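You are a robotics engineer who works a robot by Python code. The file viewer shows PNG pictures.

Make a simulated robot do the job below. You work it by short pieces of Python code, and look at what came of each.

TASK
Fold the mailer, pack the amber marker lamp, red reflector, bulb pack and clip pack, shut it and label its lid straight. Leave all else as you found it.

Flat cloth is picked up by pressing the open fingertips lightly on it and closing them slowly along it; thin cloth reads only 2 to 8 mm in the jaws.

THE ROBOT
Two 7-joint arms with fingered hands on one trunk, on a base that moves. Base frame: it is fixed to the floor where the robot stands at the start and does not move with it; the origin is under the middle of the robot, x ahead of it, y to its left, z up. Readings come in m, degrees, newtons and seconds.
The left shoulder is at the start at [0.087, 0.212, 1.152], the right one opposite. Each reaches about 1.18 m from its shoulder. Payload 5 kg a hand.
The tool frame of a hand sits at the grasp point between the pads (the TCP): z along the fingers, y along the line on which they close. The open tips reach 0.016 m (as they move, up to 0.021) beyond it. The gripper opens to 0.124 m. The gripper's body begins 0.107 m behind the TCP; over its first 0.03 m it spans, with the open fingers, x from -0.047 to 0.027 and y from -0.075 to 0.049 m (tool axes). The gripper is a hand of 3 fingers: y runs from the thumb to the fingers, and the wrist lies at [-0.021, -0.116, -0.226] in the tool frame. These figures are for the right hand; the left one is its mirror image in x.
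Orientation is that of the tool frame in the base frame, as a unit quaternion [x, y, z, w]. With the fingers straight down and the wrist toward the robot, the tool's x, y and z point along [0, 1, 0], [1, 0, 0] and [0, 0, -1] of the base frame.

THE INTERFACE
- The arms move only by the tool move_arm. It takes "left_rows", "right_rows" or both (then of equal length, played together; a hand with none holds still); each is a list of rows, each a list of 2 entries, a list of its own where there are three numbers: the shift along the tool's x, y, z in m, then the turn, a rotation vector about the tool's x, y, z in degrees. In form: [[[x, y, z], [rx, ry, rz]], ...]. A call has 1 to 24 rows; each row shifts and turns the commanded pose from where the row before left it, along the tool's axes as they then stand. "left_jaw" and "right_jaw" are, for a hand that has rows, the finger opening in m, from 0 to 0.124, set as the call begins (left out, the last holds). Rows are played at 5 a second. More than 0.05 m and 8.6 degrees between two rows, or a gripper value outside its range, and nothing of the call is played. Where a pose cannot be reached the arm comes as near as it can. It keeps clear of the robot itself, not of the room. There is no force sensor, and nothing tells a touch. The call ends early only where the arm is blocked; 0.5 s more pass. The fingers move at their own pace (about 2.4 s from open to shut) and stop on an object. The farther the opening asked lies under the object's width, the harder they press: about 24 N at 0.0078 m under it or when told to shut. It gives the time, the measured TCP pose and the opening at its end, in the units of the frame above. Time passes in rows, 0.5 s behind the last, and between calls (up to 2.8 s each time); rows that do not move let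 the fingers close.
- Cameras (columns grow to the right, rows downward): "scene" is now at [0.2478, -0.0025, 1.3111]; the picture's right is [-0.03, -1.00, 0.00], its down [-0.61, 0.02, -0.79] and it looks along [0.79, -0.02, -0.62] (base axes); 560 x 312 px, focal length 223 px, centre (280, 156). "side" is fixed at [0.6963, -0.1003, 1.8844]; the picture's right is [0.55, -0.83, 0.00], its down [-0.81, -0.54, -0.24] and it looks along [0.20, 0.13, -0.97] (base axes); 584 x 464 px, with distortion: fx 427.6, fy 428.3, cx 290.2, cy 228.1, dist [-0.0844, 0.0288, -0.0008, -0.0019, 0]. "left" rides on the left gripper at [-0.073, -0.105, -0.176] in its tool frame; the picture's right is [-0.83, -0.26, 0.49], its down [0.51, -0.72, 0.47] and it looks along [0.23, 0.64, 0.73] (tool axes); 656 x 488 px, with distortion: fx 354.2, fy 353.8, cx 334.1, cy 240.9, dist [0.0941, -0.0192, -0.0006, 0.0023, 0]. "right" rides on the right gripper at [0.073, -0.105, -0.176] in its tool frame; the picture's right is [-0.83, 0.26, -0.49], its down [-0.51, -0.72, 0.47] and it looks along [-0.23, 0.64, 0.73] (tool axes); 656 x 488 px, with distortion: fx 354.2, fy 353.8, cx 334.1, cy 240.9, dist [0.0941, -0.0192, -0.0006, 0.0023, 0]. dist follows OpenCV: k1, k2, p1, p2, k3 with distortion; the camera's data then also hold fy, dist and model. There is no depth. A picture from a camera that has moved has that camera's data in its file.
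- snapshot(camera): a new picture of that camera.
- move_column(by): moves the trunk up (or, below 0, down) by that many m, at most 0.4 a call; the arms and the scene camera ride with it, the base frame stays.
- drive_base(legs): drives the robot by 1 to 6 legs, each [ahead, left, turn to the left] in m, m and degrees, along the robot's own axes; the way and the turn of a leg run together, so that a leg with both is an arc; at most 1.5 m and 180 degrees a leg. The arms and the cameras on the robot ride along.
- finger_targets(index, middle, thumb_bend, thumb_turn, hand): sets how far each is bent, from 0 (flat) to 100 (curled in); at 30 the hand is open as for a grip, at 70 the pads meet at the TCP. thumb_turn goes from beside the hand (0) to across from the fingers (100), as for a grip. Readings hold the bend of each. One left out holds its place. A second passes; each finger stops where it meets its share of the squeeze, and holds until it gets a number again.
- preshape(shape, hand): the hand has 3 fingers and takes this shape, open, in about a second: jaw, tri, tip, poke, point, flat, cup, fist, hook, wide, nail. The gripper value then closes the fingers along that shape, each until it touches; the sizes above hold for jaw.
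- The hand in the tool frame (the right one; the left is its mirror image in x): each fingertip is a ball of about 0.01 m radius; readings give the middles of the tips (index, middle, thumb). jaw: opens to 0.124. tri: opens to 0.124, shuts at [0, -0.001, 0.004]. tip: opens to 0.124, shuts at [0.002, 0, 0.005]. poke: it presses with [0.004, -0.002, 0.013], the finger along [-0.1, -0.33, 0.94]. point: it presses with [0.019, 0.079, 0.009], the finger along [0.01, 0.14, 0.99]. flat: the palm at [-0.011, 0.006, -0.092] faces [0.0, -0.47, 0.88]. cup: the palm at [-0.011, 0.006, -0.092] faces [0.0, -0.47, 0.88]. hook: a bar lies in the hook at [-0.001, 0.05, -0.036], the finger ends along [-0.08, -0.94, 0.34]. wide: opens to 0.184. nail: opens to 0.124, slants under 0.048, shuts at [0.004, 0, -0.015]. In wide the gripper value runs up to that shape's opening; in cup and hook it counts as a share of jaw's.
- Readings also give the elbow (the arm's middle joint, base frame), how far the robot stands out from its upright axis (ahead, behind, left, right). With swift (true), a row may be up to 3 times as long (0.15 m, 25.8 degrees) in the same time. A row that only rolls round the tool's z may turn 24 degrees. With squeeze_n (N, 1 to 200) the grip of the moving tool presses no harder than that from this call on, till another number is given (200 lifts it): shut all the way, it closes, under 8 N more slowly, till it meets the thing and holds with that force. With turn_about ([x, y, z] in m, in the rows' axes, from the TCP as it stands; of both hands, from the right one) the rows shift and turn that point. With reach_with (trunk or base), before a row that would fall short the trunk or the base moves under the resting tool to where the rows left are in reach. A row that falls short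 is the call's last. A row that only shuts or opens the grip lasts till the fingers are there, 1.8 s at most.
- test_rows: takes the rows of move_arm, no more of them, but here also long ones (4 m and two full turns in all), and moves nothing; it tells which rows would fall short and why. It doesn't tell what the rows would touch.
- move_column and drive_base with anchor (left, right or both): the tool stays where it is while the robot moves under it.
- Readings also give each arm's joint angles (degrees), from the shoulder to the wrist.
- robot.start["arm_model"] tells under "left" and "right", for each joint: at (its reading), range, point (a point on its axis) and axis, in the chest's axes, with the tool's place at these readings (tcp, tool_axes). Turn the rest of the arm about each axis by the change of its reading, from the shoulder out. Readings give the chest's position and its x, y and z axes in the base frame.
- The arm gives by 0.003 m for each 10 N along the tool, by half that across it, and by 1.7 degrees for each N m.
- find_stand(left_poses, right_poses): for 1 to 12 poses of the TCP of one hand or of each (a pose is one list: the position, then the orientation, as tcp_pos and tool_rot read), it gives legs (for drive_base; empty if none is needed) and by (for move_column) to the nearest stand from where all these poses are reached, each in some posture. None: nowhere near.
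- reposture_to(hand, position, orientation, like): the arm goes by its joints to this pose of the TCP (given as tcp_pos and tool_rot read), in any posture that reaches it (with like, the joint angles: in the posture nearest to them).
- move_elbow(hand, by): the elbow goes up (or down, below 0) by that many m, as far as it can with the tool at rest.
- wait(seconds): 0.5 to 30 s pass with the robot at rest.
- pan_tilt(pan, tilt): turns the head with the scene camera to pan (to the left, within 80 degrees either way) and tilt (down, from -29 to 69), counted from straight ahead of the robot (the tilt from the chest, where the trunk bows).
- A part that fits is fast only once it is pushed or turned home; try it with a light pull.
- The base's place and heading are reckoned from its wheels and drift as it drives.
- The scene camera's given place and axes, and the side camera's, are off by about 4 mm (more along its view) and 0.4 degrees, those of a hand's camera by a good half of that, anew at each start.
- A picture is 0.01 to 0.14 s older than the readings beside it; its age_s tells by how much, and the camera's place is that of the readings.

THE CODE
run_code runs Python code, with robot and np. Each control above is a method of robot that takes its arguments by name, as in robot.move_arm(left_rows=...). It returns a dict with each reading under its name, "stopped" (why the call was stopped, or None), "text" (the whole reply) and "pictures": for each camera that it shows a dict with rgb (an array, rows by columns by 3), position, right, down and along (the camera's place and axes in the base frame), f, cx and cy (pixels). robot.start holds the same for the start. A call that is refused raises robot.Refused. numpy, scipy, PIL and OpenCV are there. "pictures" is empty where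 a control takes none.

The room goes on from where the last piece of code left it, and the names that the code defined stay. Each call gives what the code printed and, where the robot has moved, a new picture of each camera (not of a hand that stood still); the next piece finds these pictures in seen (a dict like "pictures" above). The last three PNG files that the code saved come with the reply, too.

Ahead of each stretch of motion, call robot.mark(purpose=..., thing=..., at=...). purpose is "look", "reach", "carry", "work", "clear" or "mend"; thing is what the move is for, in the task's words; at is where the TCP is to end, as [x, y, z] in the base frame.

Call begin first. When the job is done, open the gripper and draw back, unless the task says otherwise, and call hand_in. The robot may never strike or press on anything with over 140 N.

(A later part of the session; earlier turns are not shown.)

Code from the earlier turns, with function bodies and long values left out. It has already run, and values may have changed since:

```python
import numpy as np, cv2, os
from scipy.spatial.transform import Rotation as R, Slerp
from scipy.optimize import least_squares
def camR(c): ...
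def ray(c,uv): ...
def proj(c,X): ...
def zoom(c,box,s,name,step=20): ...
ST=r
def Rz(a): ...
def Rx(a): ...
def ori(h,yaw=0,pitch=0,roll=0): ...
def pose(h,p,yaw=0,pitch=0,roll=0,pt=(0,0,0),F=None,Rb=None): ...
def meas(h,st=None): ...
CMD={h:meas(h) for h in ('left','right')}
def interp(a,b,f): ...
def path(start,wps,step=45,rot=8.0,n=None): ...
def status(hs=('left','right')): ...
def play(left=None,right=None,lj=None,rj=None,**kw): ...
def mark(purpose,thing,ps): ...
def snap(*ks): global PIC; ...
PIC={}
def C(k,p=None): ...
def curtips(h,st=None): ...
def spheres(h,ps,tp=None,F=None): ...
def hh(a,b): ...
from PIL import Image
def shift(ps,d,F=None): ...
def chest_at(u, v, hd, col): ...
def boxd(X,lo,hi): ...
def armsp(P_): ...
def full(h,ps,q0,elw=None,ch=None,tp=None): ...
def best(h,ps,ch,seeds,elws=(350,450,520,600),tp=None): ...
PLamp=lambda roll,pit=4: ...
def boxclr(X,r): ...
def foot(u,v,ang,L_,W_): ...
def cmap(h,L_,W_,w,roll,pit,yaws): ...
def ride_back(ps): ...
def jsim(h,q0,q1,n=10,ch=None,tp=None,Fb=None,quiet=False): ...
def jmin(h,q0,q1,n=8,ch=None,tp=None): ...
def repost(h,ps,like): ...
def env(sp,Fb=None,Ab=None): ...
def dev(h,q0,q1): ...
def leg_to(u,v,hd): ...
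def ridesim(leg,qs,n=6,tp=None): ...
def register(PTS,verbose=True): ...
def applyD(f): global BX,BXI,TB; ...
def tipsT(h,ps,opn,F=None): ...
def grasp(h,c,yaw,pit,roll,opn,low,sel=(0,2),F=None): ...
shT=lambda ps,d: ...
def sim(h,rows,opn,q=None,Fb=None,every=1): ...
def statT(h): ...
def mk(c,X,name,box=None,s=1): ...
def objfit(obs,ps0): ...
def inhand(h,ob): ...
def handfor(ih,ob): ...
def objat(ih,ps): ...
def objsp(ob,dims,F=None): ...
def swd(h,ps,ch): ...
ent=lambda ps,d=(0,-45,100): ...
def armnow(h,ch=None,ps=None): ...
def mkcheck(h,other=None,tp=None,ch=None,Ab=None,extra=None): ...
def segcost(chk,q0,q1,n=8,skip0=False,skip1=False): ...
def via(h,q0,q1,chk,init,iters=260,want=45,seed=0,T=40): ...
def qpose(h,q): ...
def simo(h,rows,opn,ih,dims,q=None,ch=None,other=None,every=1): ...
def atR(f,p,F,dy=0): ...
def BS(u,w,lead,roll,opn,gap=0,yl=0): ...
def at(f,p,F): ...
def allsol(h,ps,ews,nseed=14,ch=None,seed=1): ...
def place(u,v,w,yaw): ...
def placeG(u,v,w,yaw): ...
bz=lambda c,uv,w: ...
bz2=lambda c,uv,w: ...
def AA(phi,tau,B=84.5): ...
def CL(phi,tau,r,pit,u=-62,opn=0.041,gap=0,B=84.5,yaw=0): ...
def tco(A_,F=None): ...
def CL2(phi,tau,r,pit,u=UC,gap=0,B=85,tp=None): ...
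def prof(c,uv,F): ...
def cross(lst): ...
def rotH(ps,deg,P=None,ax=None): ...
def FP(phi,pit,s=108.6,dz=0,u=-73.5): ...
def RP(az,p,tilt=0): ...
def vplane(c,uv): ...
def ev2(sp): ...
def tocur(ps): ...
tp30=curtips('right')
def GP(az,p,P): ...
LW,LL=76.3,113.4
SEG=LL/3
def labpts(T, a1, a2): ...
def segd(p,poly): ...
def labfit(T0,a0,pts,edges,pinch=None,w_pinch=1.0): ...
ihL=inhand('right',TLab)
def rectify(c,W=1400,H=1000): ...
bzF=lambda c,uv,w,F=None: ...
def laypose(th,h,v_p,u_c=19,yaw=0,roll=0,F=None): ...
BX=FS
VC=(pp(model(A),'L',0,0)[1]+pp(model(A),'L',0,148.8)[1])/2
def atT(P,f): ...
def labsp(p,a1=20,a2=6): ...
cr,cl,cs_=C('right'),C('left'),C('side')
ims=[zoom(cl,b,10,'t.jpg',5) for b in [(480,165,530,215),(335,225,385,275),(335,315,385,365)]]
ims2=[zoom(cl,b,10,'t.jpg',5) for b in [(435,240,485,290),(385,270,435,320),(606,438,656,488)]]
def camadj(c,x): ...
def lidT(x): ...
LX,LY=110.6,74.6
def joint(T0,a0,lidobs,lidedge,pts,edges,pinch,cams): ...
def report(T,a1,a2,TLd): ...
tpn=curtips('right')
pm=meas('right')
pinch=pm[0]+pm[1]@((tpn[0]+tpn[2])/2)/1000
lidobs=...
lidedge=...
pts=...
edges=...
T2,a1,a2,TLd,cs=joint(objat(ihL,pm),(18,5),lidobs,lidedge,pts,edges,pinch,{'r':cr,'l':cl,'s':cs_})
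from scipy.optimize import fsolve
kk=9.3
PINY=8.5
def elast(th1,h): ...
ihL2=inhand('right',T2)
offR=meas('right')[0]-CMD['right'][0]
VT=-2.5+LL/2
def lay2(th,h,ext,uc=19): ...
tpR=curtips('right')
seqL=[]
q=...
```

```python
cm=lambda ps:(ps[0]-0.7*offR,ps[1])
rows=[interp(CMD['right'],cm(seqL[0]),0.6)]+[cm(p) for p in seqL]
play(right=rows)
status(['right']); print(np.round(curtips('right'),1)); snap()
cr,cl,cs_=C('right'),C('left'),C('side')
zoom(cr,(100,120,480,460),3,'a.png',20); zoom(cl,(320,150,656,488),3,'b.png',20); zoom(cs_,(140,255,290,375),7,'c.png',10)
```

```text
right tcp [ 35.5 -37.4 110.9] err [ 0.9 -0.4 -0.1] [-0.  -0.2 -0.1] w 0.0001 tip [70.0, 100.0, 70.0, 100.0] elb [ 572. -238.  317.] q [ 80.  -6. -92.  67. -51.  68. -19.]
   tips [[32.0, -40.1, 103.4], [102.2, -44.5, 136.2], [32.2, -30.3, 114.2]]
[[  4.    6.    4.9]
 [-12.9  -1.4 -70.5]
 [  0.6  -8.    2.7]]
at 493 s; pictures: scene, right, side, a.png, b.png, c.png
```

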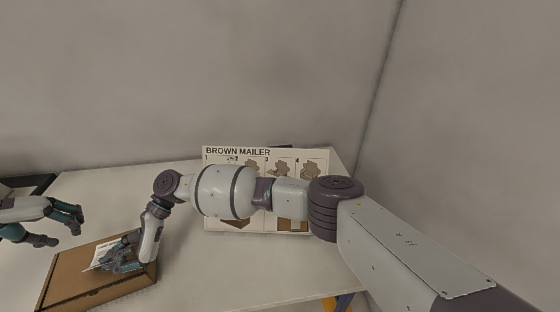

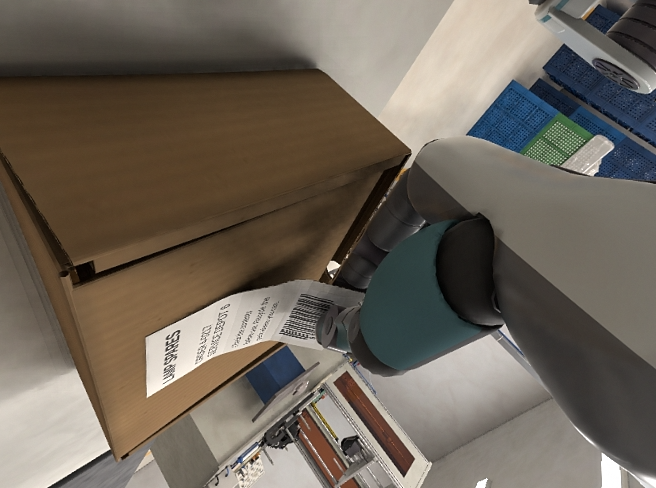

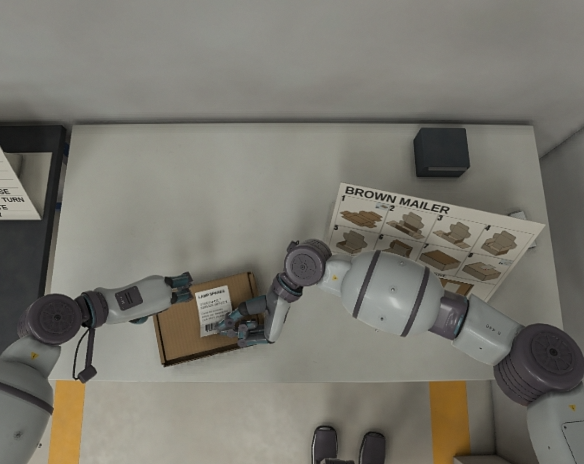

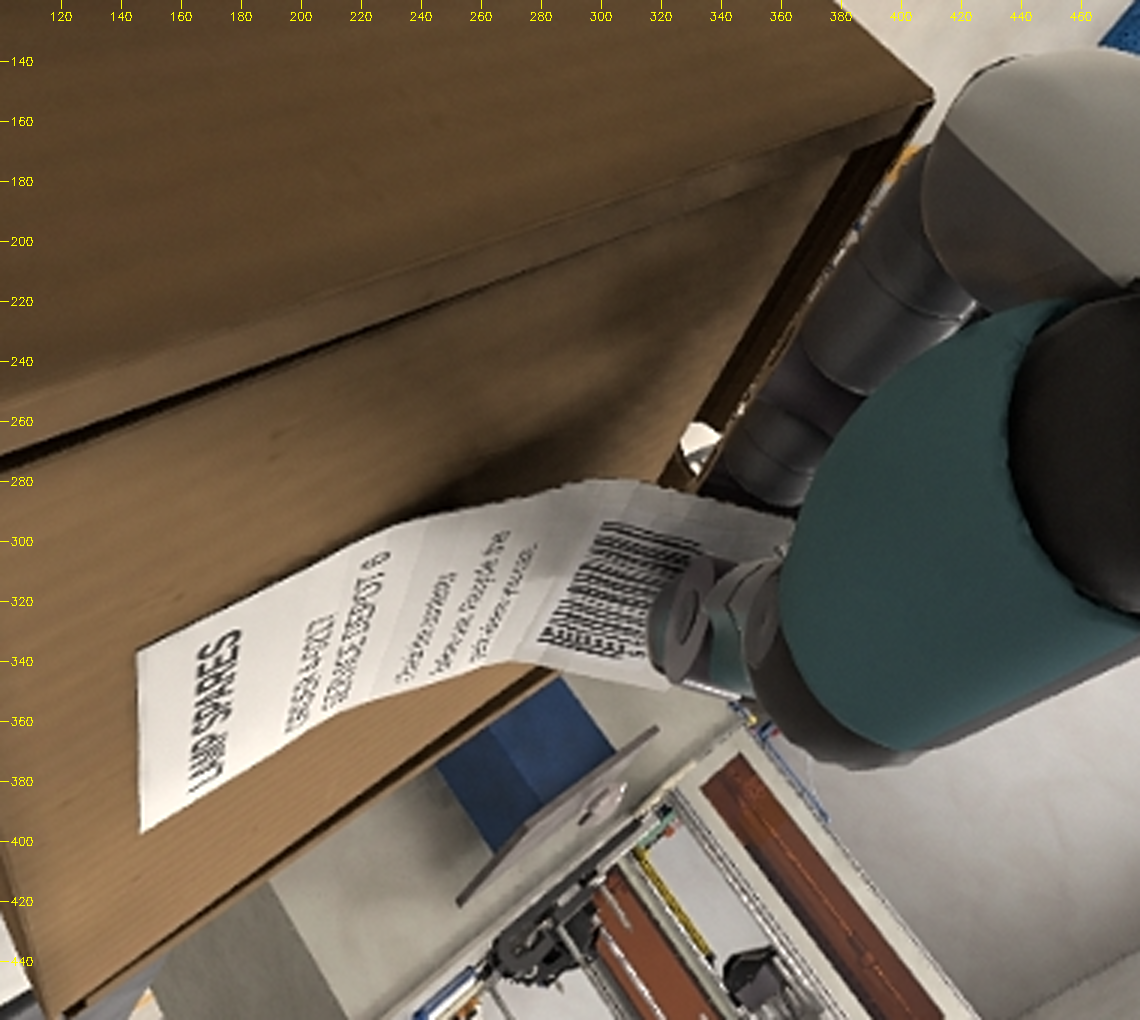

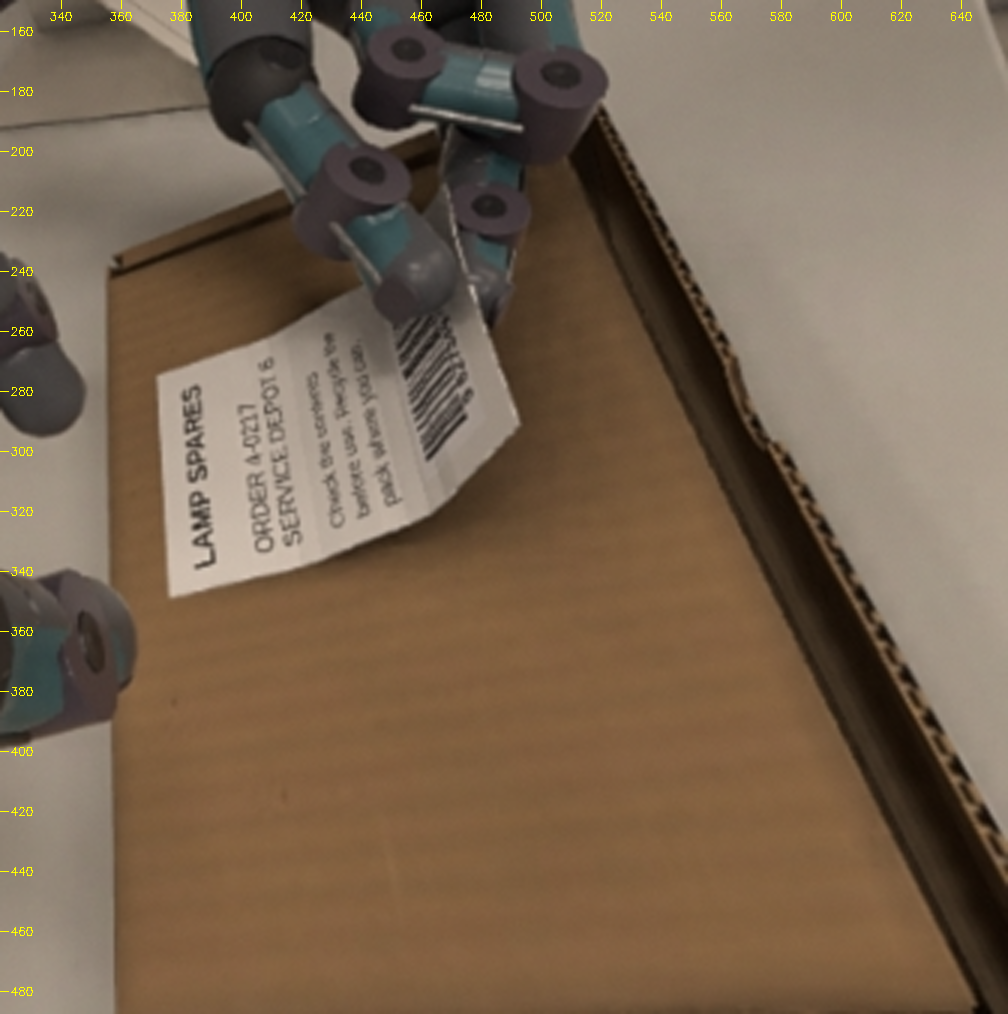

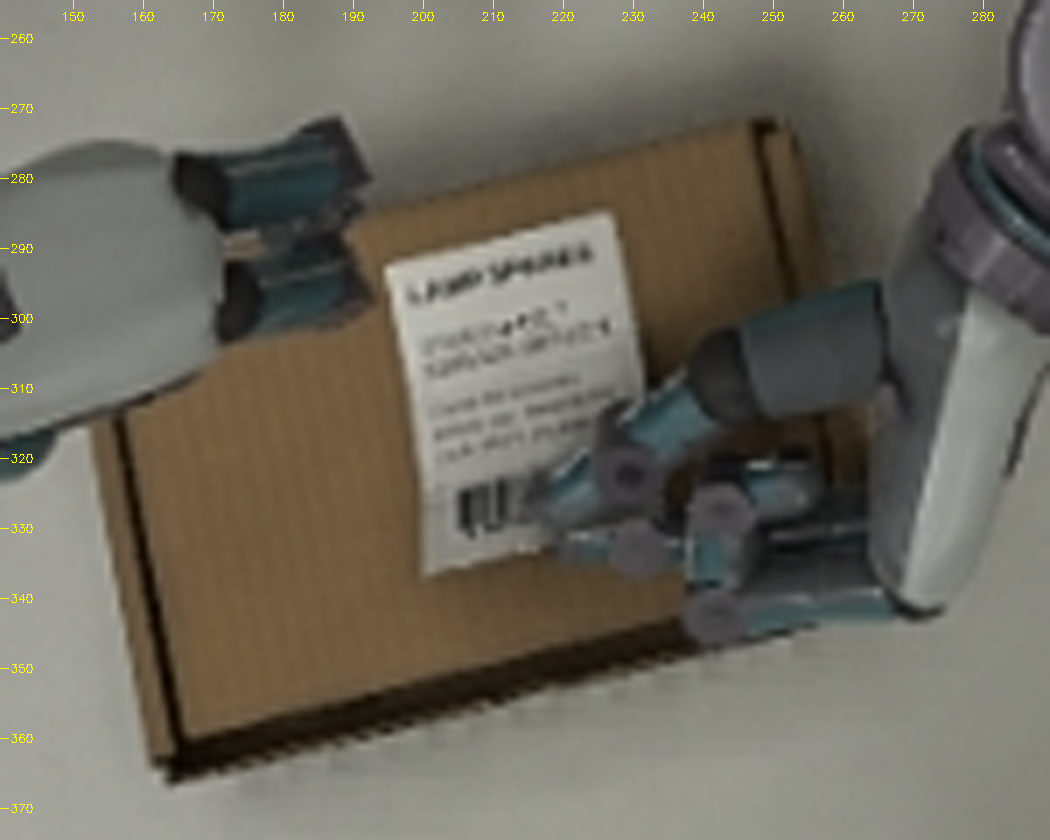

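```python
def onlid(c,uv,TL_=None,z=0):
    TL_=TL_ or TLd; o,d=ray(c,uv); n=TL_[1][:,2]; t=((TL_[0]-o)@n+z/1000)/(d@n); return ((o+t*d-TL_[0])@TL_[1]*1000)[:2]
def ang(a,b): return np.degrees(np.arctan2(*(b-a)[::-1]))
def meas_lab(c,BL,BR,h1,h2,f1,f2,side=None):
    P=[onlid(c,p) for p in (BL,BR,h1,h2,f1,f2)]
    s='BL %s BR %s edge yaw %.2f | hinge %s %s yaw %.2f | front yaw %.2f'%(P[0].round(1),P[1].round(1),ang(P[0],P[1]),P[2].round(1),P[3].round(1),ang(P[2],P[3]),ang(P[4],P[5]))
    if side: Q=[onlid(c,p) for p in side]; s+=' | side yaw %.2f'%(ang(Q[0],Q[1])-90)
    print(s)
cl2=dict(cl); cs2=dict(cs_)
for k in ('position','right','down','along'): cl2[k]=cs['l'][k]; cs2[k]=cs['s'][k]
meas_lab(cl2,(375.7,348.7),(371.5,274.3),(357.7,480),(355.6,242.5),(644,484.5),(520,226),side=[(417,339.7),(375.7,348.7)])
meas_lab(cs2,(194.4,292.4),(226.6,284.6),(200,284),(247.3,272.5),(166.3,360.3),(225,344.5))
meas_lab(cr,(146.3,397.3),(144.7,336),(117,458),(75,287),(318,281),(383,169))
ims=[zoom(cl,b,10,'t.jpg',5) for b in [(350,250,400,300),(350,325,400,375),(395,310,445,360)]]
Image.fromarray(np.hstack(ims)).save('a.png')
```

```text
BL [-17.1  57. ] BR [60.2 57.5] edge yaw 0.40 | hinge [-103.9   75. ] [110.5  74.8] yaw -0.06 | front yaw -0.39 | side yaw 0.07
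BL [-18.   58.6] BR [58.3 58. ] edge yaw -0.45 | hinge [-1.4 74.4] [111.1  73.5] yaw -0.41 | front yaw 0.91
BL [-30.   53.8] BR [51.3 54.2] edge yaw 0.29 | hinge [-120.4   73.3] [105.9  72.1] yaw -0.30 | front yaw 0.99
at 493 s; pictures: a.png
```

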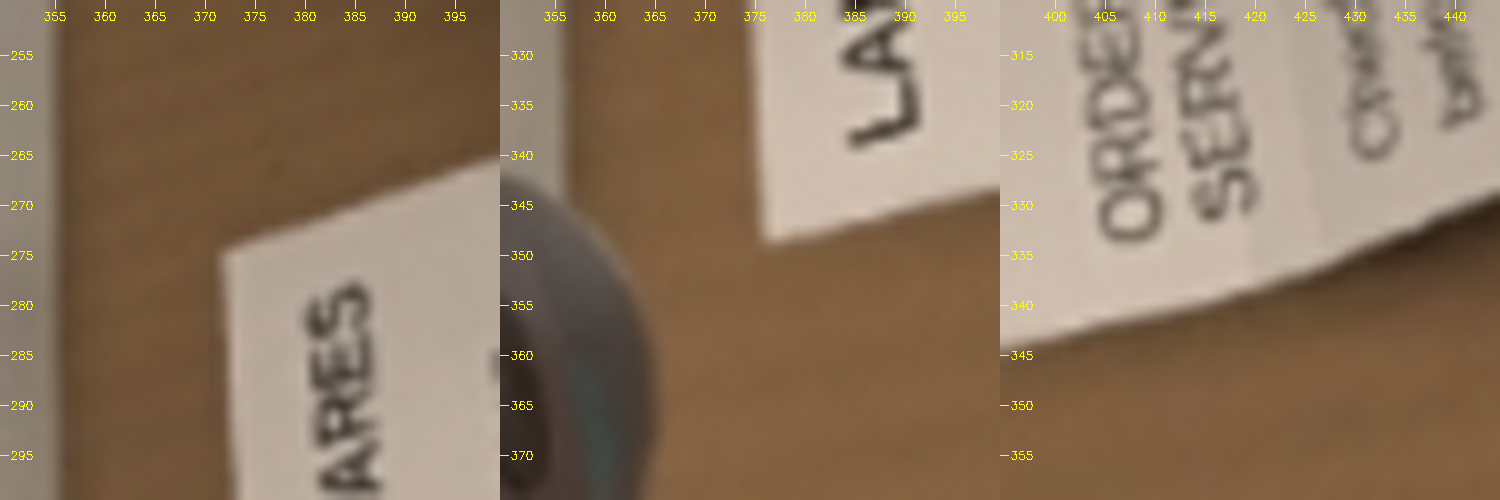

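```python
Rc=camR(cs['l'])@camR(cl).T; 
def toLeft(ps): return (np.array(cl['position'])+Rc.T@(ps[0]-cs['l']['position']),Rc.T@ps[1])
LL_=toLeft(TLd); print(BX.b(LL_[0]).round(1),(BX.R.T@LL_[1]).round(3))
tpl=curtips('left'); print(np.round(tpl,1)); fml=(tpl[0]+tpl[1])/2
def LP(u,v,h,yaw=90,pit=-4):
    Rm=LL_[1]@ori('left',yaw,pit,0); return (LL_[0]+LL_[1]@np.array([u,v,h+10])/1000-Rm@(fml*[-1,1,1])/1000,Rm)
_,_,_,spR=full('right',meas('right'),ST['right_joint angles'],None,None,curtips('right'))
for yaw,pit,u in ((90,-4,18),(90,-4,10),(90,0,10),(105,-4,12),(75,-4,12)):
    ps=LP(u,39,0,yaw,pit); q=ST['left_joint angles']
    for p in path(CMD['left'],[ps]): q,e,P_,sp=full('left',p,q,None,None,tpl)
    print(yaw,pit,u,q.round(0),round(e),hh(sp,spR),((ps[0]+(tpl*[-1,1,1])@ps[1].T/1000-LL_[0])@LL_[1]*1000).round(1).tolist())
```

```text
[-3.   1.  76.3] [[ 1.    -0.014  0.013]
 [ 0.014  0.999 -0.03 ]
 [-0.012  0.03   0.999]]
[[  7.6  24.5   4.5]
 [-15.6  25.    5.3]
 [ -0.  -25.9   4.3]]
90 -4 18 [ 59.  88. -66. 103. -66.  51. 111.] 0 (15, 'idx1', 'th2') [[17.8, 27.4, 10.4], [18.2, 50.6, 9.6], [-32.5, 35.0, 14.1]]
90 -4 10 [ 59.  88. -66. 103. -65.  51. 110.] 0 (17, 'idx1', 'th2') [[9.8, 27.4, 10.4], [10.2, 50.6, 9.6], [-40.5, 35.0, 14.1]]
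90 0 10 [ 58.  89. -67. 101. -58.  49. 104.] 0 (18, 'idx1', 'th2') [[9.8, 27.4, 10.4], [10.3, 50.6, 9.6], [-40.6, 35.0, 10.6]]
105 -4 12 [ 61.  84. -65.  98. -64.  62.  97.] 0 (11, 'idx1', 'th2') [[8.8, 27.9, 10.4], [15.2, 50.1, 9.6], [-37.8, 48.2, 14.1]]
75 -4 12 [ 56.  91. -66. 107. -70.  40. 128.] 0 (23, 'idx1', 'th2') [[14.8, 27.7, 10.4], [9.2, 50.3, 9.6], [-35.7, 22.1, 14.1]]
at 493 s; pictures: none, as the robot has not moved
```

```python
mark('work','label',LP(15,40,-3,75))
rows=path(CMD['left'],[LP(8,42,40,75),LP(15,40,14,75)],step=30)+[LP(15,40,5,75),LP(15,40,0,75),LP(15,40,-4,75),LP(15,40,-4,75)]
play(left=rows)
status(); pm=meas('left'); print(((pm[0]+(curtips('left')*[-1,1,1])@pm[1].T/1000-LL_[0])@LL_[1]*1000).round(1).tolist())
snap(); zoom(PIC['right'],(60,200,420,488),3,'a.png',20)
```

```text
left tcp [-8.5 28.1 93.3] err [ 2.2 -2.2  3.4] [-0.2 -0.4 -0.1] w 0.0284 jaw [61.0, 60.0, 61.0, 100.0] elb [-337. -316.  510.] q [ 52.  91. -62. 107. -70.  40. 127.]
   tips [[16.3, 27.1, 86.2], [10.9, 50.0, 86.8], [-33.7, 21.1, 90.8]]
right tcp [ 35.2 -37.  110.5] err [ 0.6  0.  -0.5] [ 0.2 -0.2 -0.2] w 0.0001 tip [70.0, 100.0, 70.0, 100.0] elb [ 573. -237.  315.] q [ 80.  -6. -92.  67. -51.  68. -19.]
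   tips [[31.7, -39.7, 103.0], [101.9, -44.3, 135.7], [31.9, -29.9, 113.8]]
[[19.5, 26.1, 9.3], [14.4, 49.1, 9.1], [-30.6, 21.0, 13.4]]
at 495 s; pictures: scene, left, side, a.png
```

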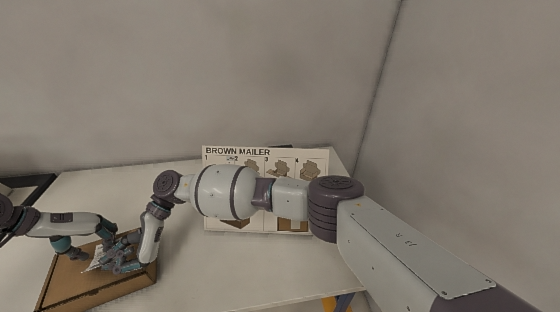

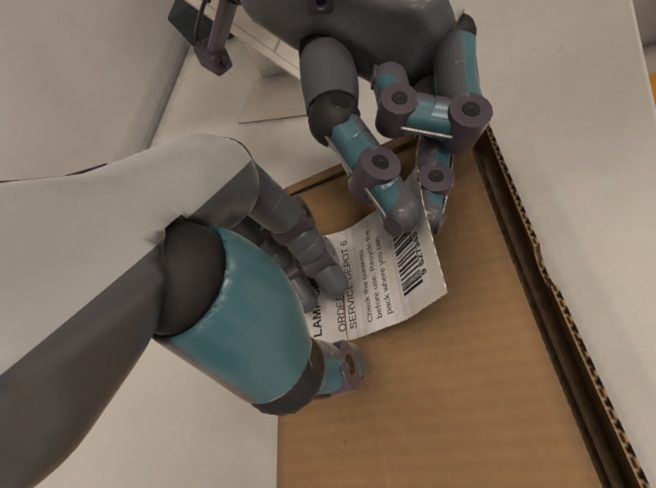

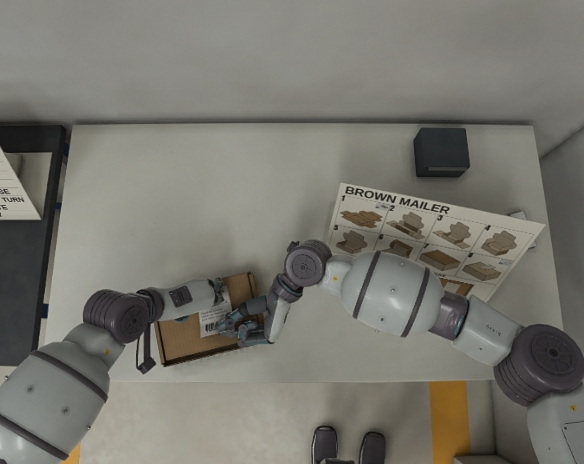

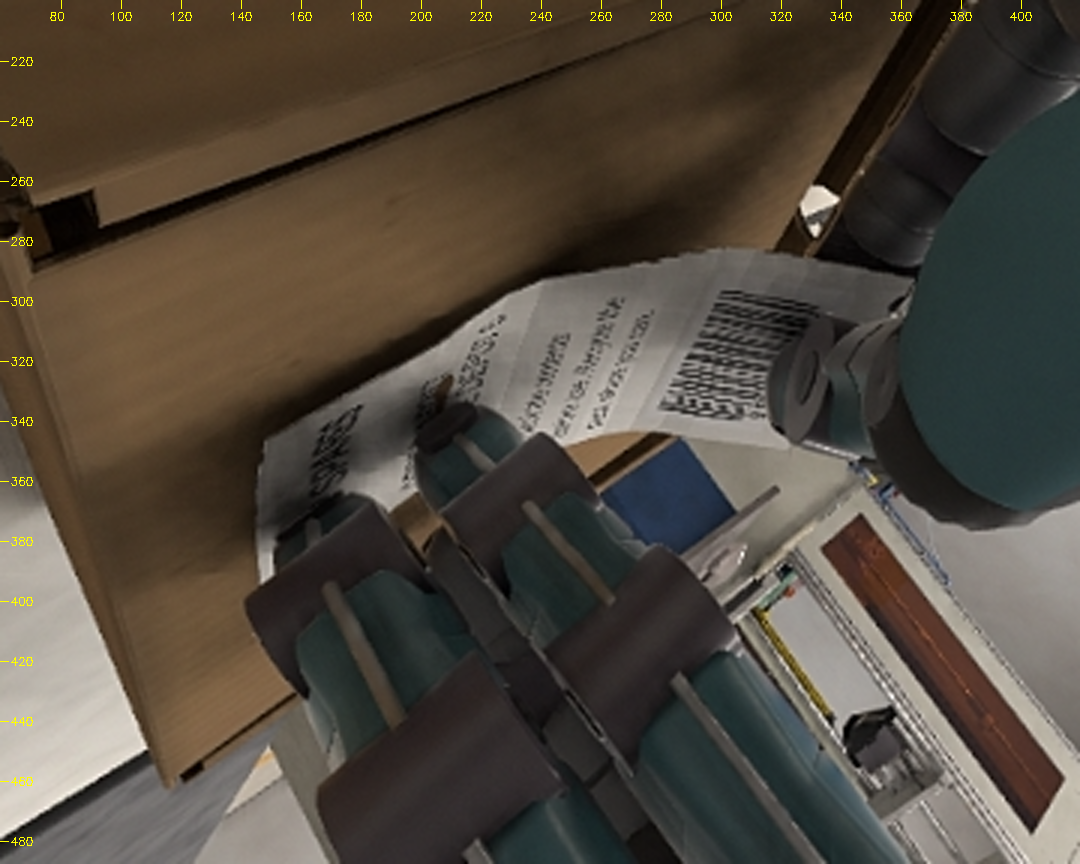

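```python
c0=CMD['right']
outR=shift(c0,(120,-75,75))
mark('clear','label',outR)
play(right=[shift(c0,(0,0,1))],rj=0.018,squeeze_n=200)
rows=[shift(c0,(1,-7,7)),shift(c0,(6,-20,16)),shift(c0,(25,-36,26)),shift(c0,(55,-50,42)),shift(c0,(90,-63,58)),outR]
q=ST['right_joint angles']
for p in rows:
    q,e,P_,sp=full('right',p,q,None,None,tp30); print(q.round(0),round(e),env(sp)['box'],ev2(sp)['card'],ev2(sp)['pil'])
play(right=rows)
status(); snap(); zoom(PIC['left'],(260,150,560,420),3.5,'a.png',20)
```

```text
[ 80.  -5. -92.  69. -51.  68. -18.] 0 (5, 'idx1') (74, 'cam') (146, 'upper')
[ 81.  -3. -92.  73. -51.  66. -17.] 0 (19, 'idx1') (77, 'cam') (146, 'upper')
[ 81.   0. -92.  78. -52.  65. -15.] 0 (36, 'idx2') (75, 'cam') (146, 'upper')
[ 82.   5. -92.  84. -51.  65. -13.] 0 (57, 'idx2') (76, 'cam') (146, 'upper')
[ 83.   9. -91.  89. -51.  65. -12.] 0 (78, 'idx3') (81, 'cam') (142, 'upper')
[ 84.  13. -91.  93. -50.  65. -12.] 0 (104, 'idx3') (87, 'cam') (138, 'upper')
left tcp [-8.5 27.3 94.6] err [ 2.2 -3.   4.7] [-0.3 -0.4 -0.1] w 0.0277 jaw [60.0, 60.0, 61.0, 100.0] elb [-337. -316.  510.] q [ 52.  91. -62. 107. -70.  41. 127.]
   tips [[16.6, 25.3, 88.3], [10.9, 49.4, 88.8], [-33.7, 20.3, 92.1]]
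right tcp [ 155.6 -113.5  184.1] err [ 1.  -1.5 -1.9] [ 0.2 -0.2 -0.2] w 0.0202 tip [63.0, 93.0, 63.0, 100.0] elb [ 728. -283.  353.] q [ 84.  13. -90.  94. -51.  65. -11.]
   tips [[152.9, -128.2, 171.3], [209.4, -118.4, 207.9], [150.9, -96.9, 194.3]]
at 500 s; pictures: scene, right, side, a.png
```

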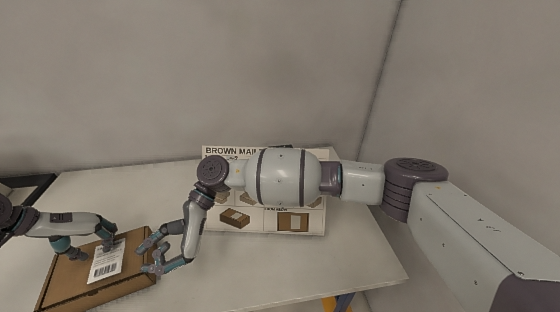

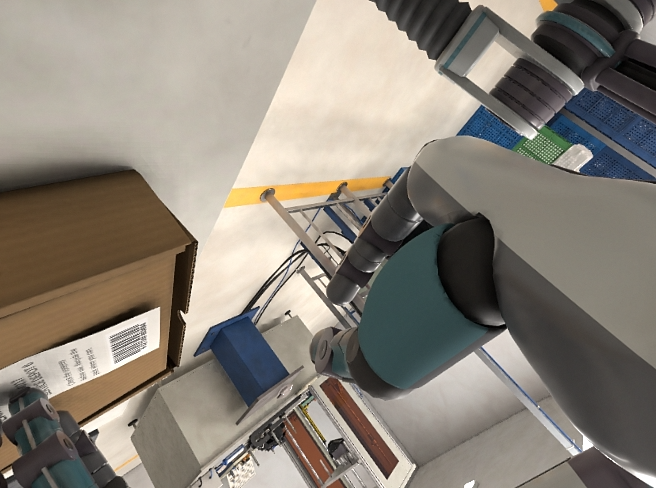

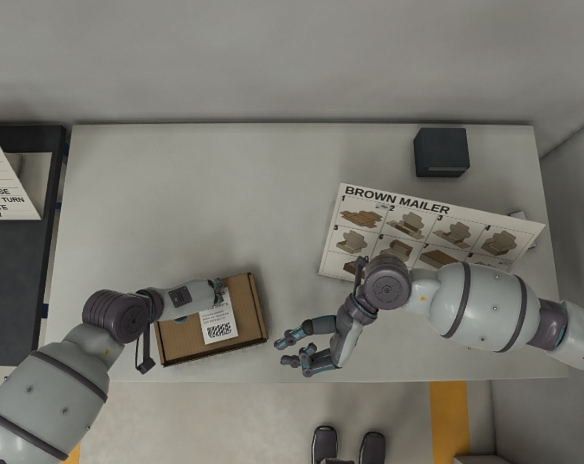

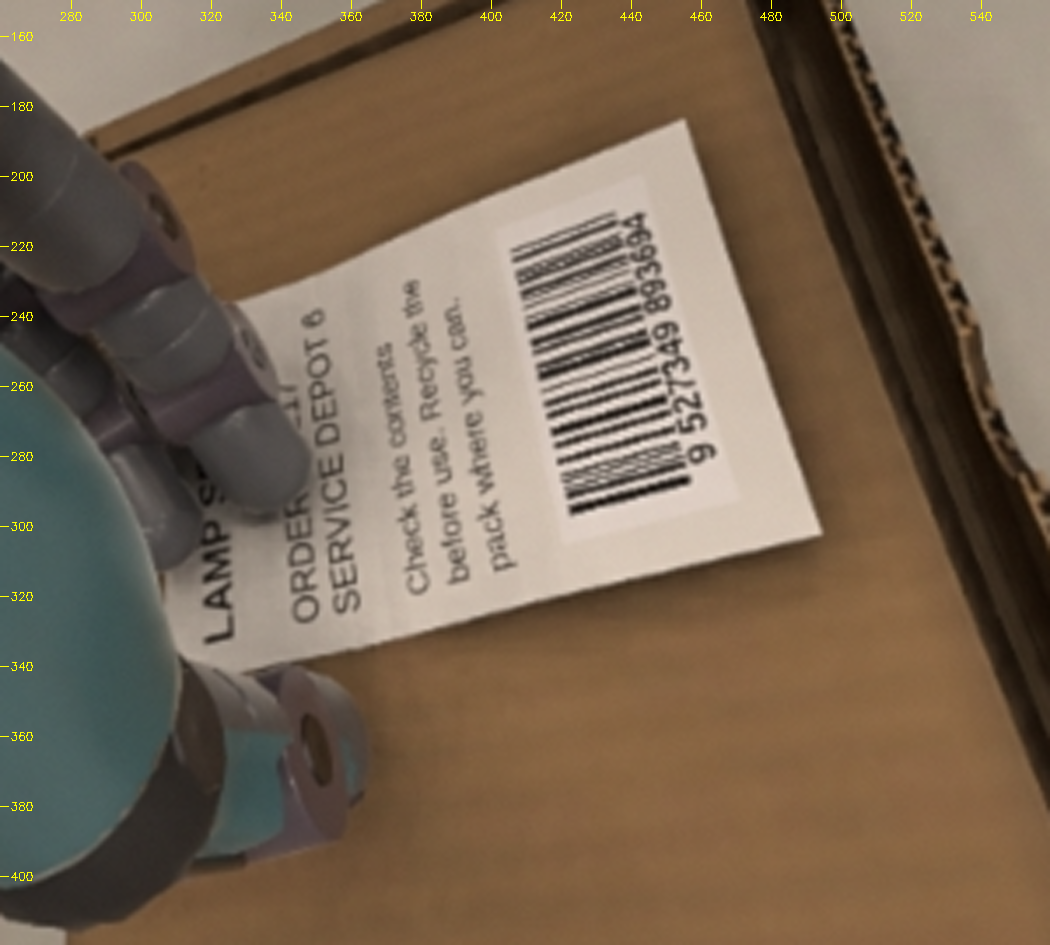

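```python
mark('work','label',LP(17,-38,-2.5,75))
snap('side'); S0=PIC['side']
play(left=[LP(17,v,-2.5,75) for v in (32,20,6,-8,-22,-32,-38)])
status(['left']); pm=meas('left'); print(((pm[0]+(curtips('left')*[-1,1,1])@pm[1].T/1000-LL_[0])@LL_[1]*1000).round(1).tolist())
snap(); zoom(PIC['right'],(0,260,240,480),4.5,'a.png',20); Image.fromarray(np.hstack([zoom(S0,(140,255,290,375),5,'t.jpg',10),zoom(PIC['side'],(140,255,290,375),5,'t.jpg',10)])).save('b.png')
```

```text
left tcp [ -5.6 -46.9  93.8] err [2.  0.8 4.7] [ 0.2 -0.5  0.2] w 0.0284 jaw [61.0, 60.0, 61.0, 100.0] elb [-350. -350.  563.] q [ 48.  98. -65. 118. -72.  31. 130.]
   tips [[19.5, -48.7, 87.6], [13.7, -24.7, 88.2], [-30.8, -54.0, 91.2]]
[[21.7, -49.6, 13.0], [16.1, -25.5, 12.9], [-28.7, -54.1, 16.1]]
at 501 s; pictures: scene, left, side, a.png, b.png
```

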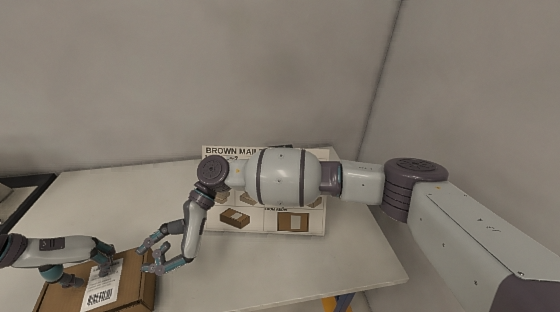

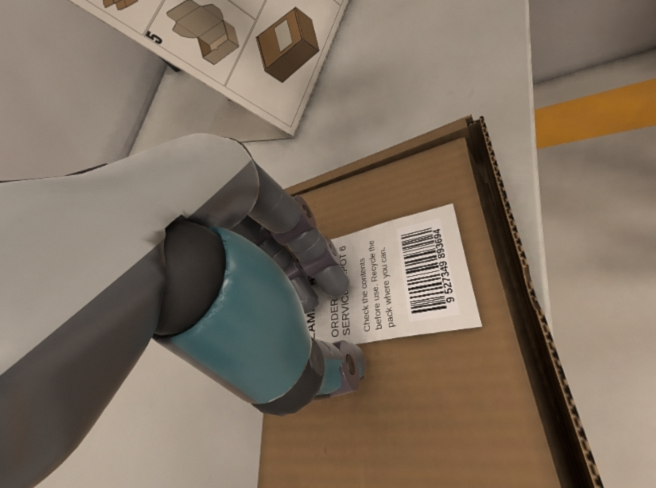

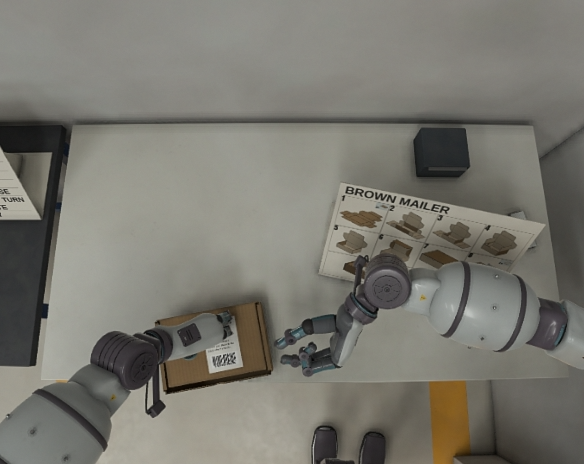

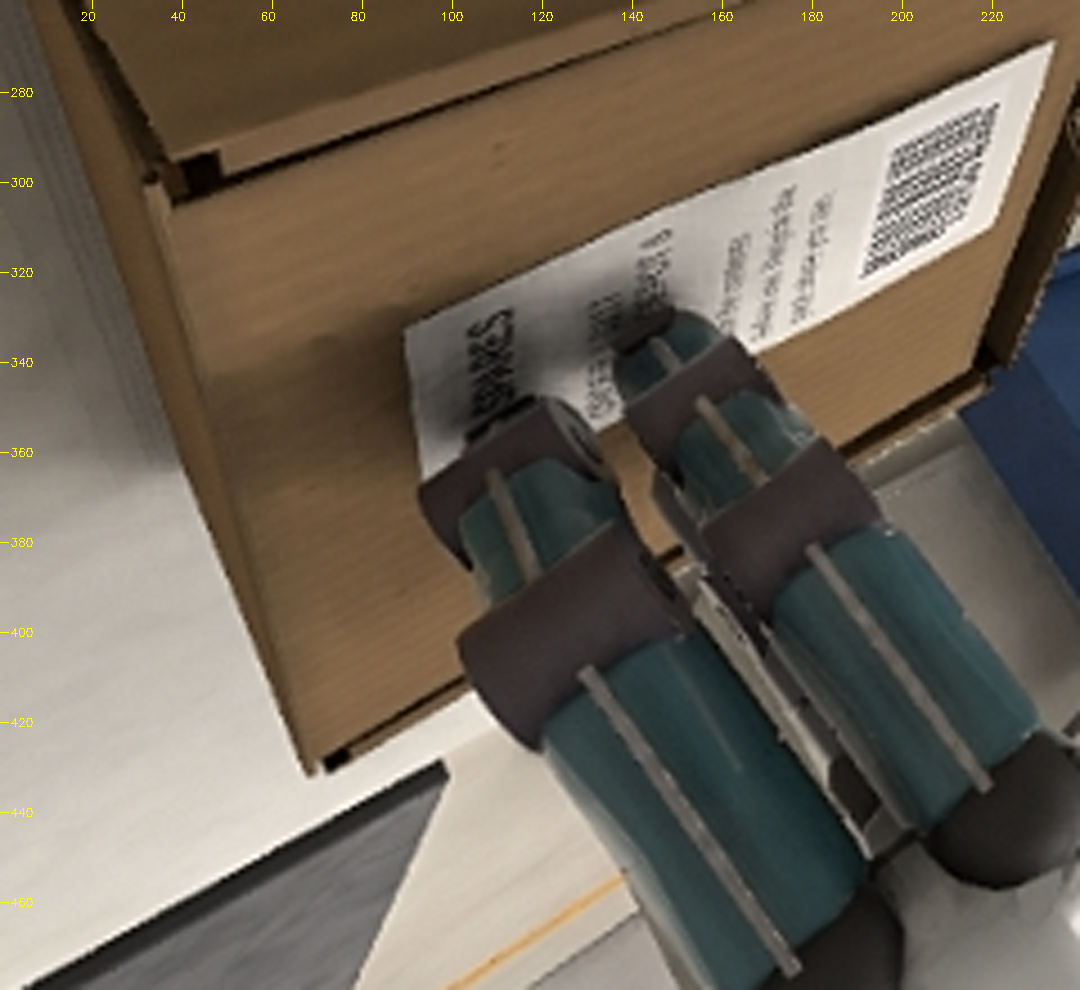

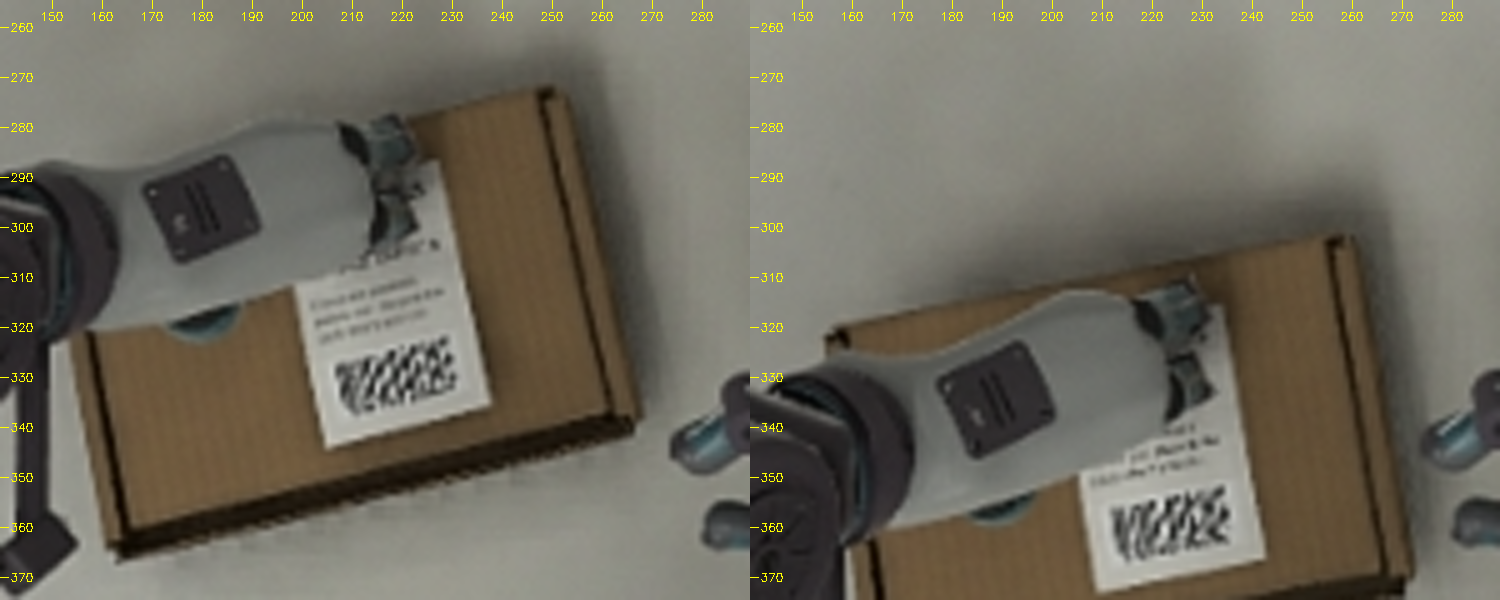

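```python
mark('mend','mailer',LP(15,40,-2.5,75))
play(left=[LP(17,v,-2.5,75) for v in (-30,-16,0,16,30,40,44)])
status(['left']); pm=meas('left'); print(((pm[0]+(curtips('left')*[-1,1,1])@pm[1].T/1000-LL_[0])@LL_[1]*1000).round(1).tolist())
snap(); cl=C('left'); zoom(cl,(260,120,560,420),3.5,'a.png',20); zoom(PIC['side'],(140,255,290,385),7,'b.png',10)
```

```text
left tcp [-8.6 32.5 94.8] err [ 0.1 -1.8  3.3] [-0.3 -0.4 -0.2] w 0.0287 jaw [60.0, 60.0, 61.0, 100.0] elb [-336. -314.  508.] q [ 50.  90. -60. 107. -70.  41. 128.]
   tips [[17.3, 31.2, 88.2], [10.8, 54.5, 89.0], [-33.8, 25.6, 92.3]]
[[20.5, 30.3, 11.2], [14.4, 53.7, 11.2], [-30.7, 25.5, 14.8]]
at 503 s; pictures: scene, left, side, a.png, b.png
```

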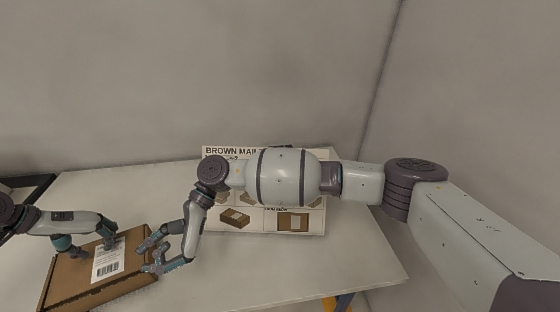

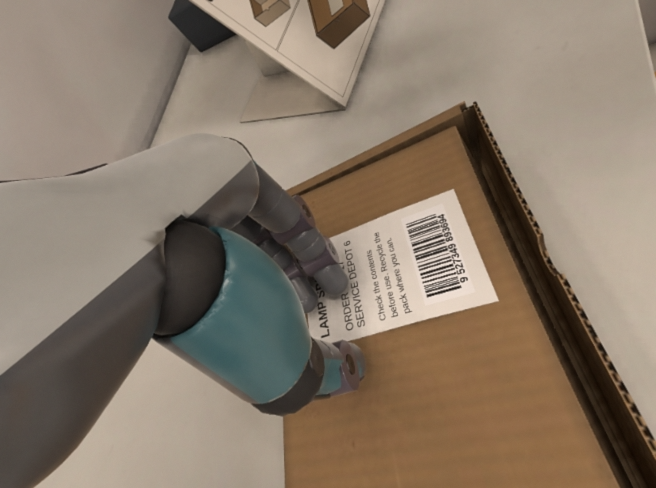

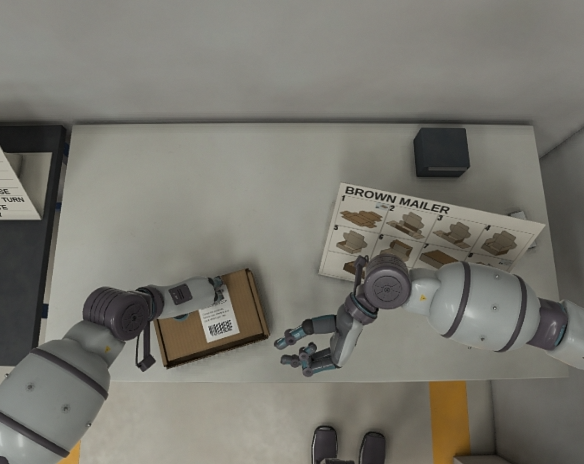

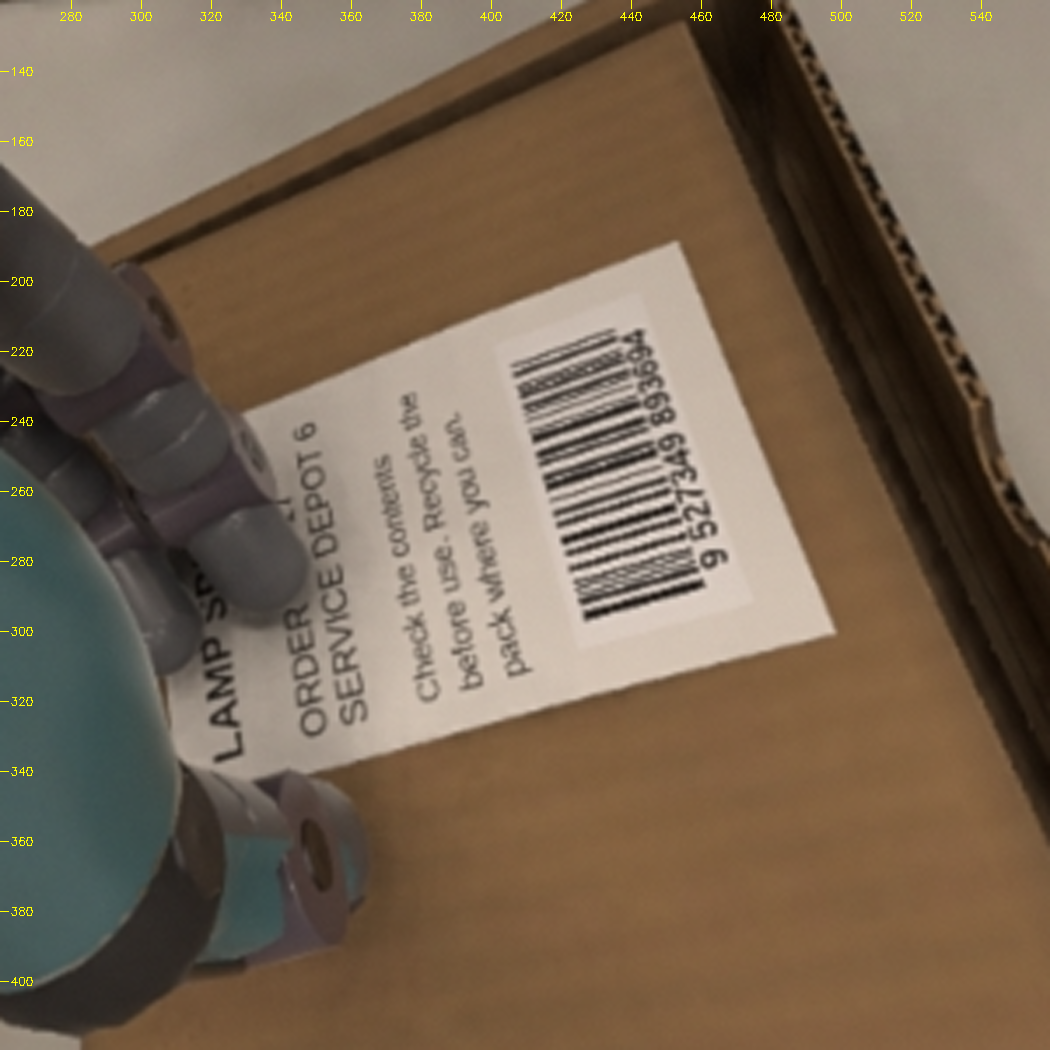

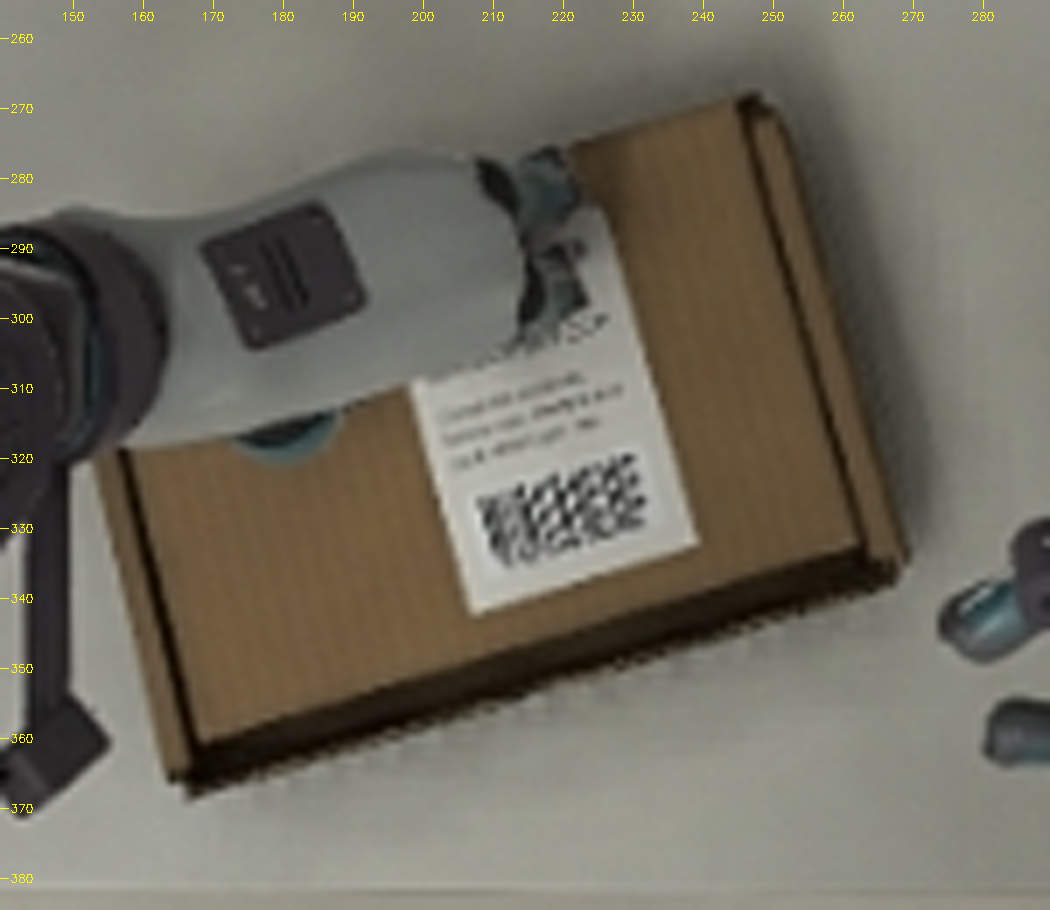

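```python
FRp,FLp=onlid(cl,(453.5,188.3),LL_,1),onlid(cl,(498.3,300.5),LL_,1); e1,e2=onlid(cl,(455,125.5),LL_,1),onlid(cl,(559,359),LL_,1)
ya=ang(FLp,FRp); print(FRp.round(1),FLp.round(1),ya,'lid front yaw',ang(e2,e1))
ctr=(FRp+FLp)/2+LL/2*np.array([-np.sin(np.radians(ya)),np.cos(np.radians(ya))]); print(ctr)
LLb=(LL_[0]+LL_[1]@np.r_[ctr,1.2]/1000,LL_[1]@Rz(ya))
def LB(u,v,h,yaw=86,pit=0):
    Rm=LLb[1]@ori('left',yaw,pit,0); return (LLb[0]+LLb[1]@np.array([u,v,h+10])/1000-Rm@(fml*[-1,1,1])/1000,Rm)
dabs=[(0,0,-4),(0,-38,-4),(25,-36,0),(25,2,0),(25,39,0)]
rows=[shift(CMD['left'],(0,0,12))]
for u,v,p in dabs: rows+=[LB(u,v,10,pit=p),LB(u,v,1,pit=p),LB(u,v,-4,pit=p),LB(u,v,-4,pit=p),LB(u,v,9,pit=p)]
_,_,_,spR=full('right',meas('right'),ST['right_joint angles'],None,None,curtips('right')); q=ST['left_joint angles']; dm=[]
for p in rows:
    q,e,P_,sp=full('left',p,q,None,None,tpl); dm.append((hh(sp,spR)[0],round(e)))
print(min(dm),max(d[1] for d in dm),q.round(0), [((p[0]+(tpl*[-1,1,1])@p[1].T/1000-LLb[0])@LLb[1]*1000).round(0).tolist() for p in (rows[8],rows[13])])
print(max(np.degrees(R.from_matrix(a[1].T@b[1]).magnitude()) for a,b in zip(rows[1:],rows)))
```

```text
[ 64.9 -55. ] [-11.2 -59.1] 3.102986672012739 lid front yaw 2.6931132479007758
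[23.7694 -0.4706]
(75, 0) 0 [ 52.  88. -60. 106. -65.  44. 118.] [[[1.0, -50.0, 6.0], [-1.0, -26.0, 6.0], [-50.0, -46.0, 10.0]], [[26.0, -48.0, 6.0], [24.0, -24.0, 6.0], [-25.0, -44.0, 7.0]]]
7.897013327987261
at 503 s; pictures: none, as the robot has not moved
```

```python
mark('work','label',LB(25,39,-4))
play(left=rows[:11]); print(((meas('left')[0]-LLb[0])@LLb[1]*1000).round(1))
play(left=rows[11:])
outL=pose('left',(-165,0,200),80,5)
mark('clear','label',outL)
play(left=path(CMD['left'],[LB(15,38,45),outL],step=40),lj=0.07)
status(); snap(); cl=C('left'); zoom(PIC['side'],(140,255,290,385),7,'b.png',10); zoom(PIC['right'],(0,160,240,480),3.5,'a.png',20)
```

```text
[-25.1 -43.4  25.4]
left tcp [-165.4   -1.4  200.9] err [-0.4 -1.4  0.9] [ 0.  -0.3  0.2] w 0.0686 jaw [47.0, 47.0, 47.0, 100.0] elb [-358. -405.  601.] q [ 59. 106. -70.  98. -33.  56.  88.]
   tips [[-120.0, -2.1, 200.1], [-123.9, 22.6, 200.6], [-210.3, -9.0, 192.4]]
right tcp [ 155.7 -112.5  184.1] err [ 1.1 -0.6 -1.9] [ 0.1 -0.2 -0.2] w 0.0202 tip [63.0, 93.0, 63.0, 100.0] elb [ 729. -279.  353.] q [ 84.  13. -90.  94. -51.  65. -11.]
   tips [[153.0, -127.3, 171.3], [209.5, -117.4, 207.9], [151.0, -95.9, 194.2]]
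at 512 s; pictures: scene, left, side, b.png, a.png
```

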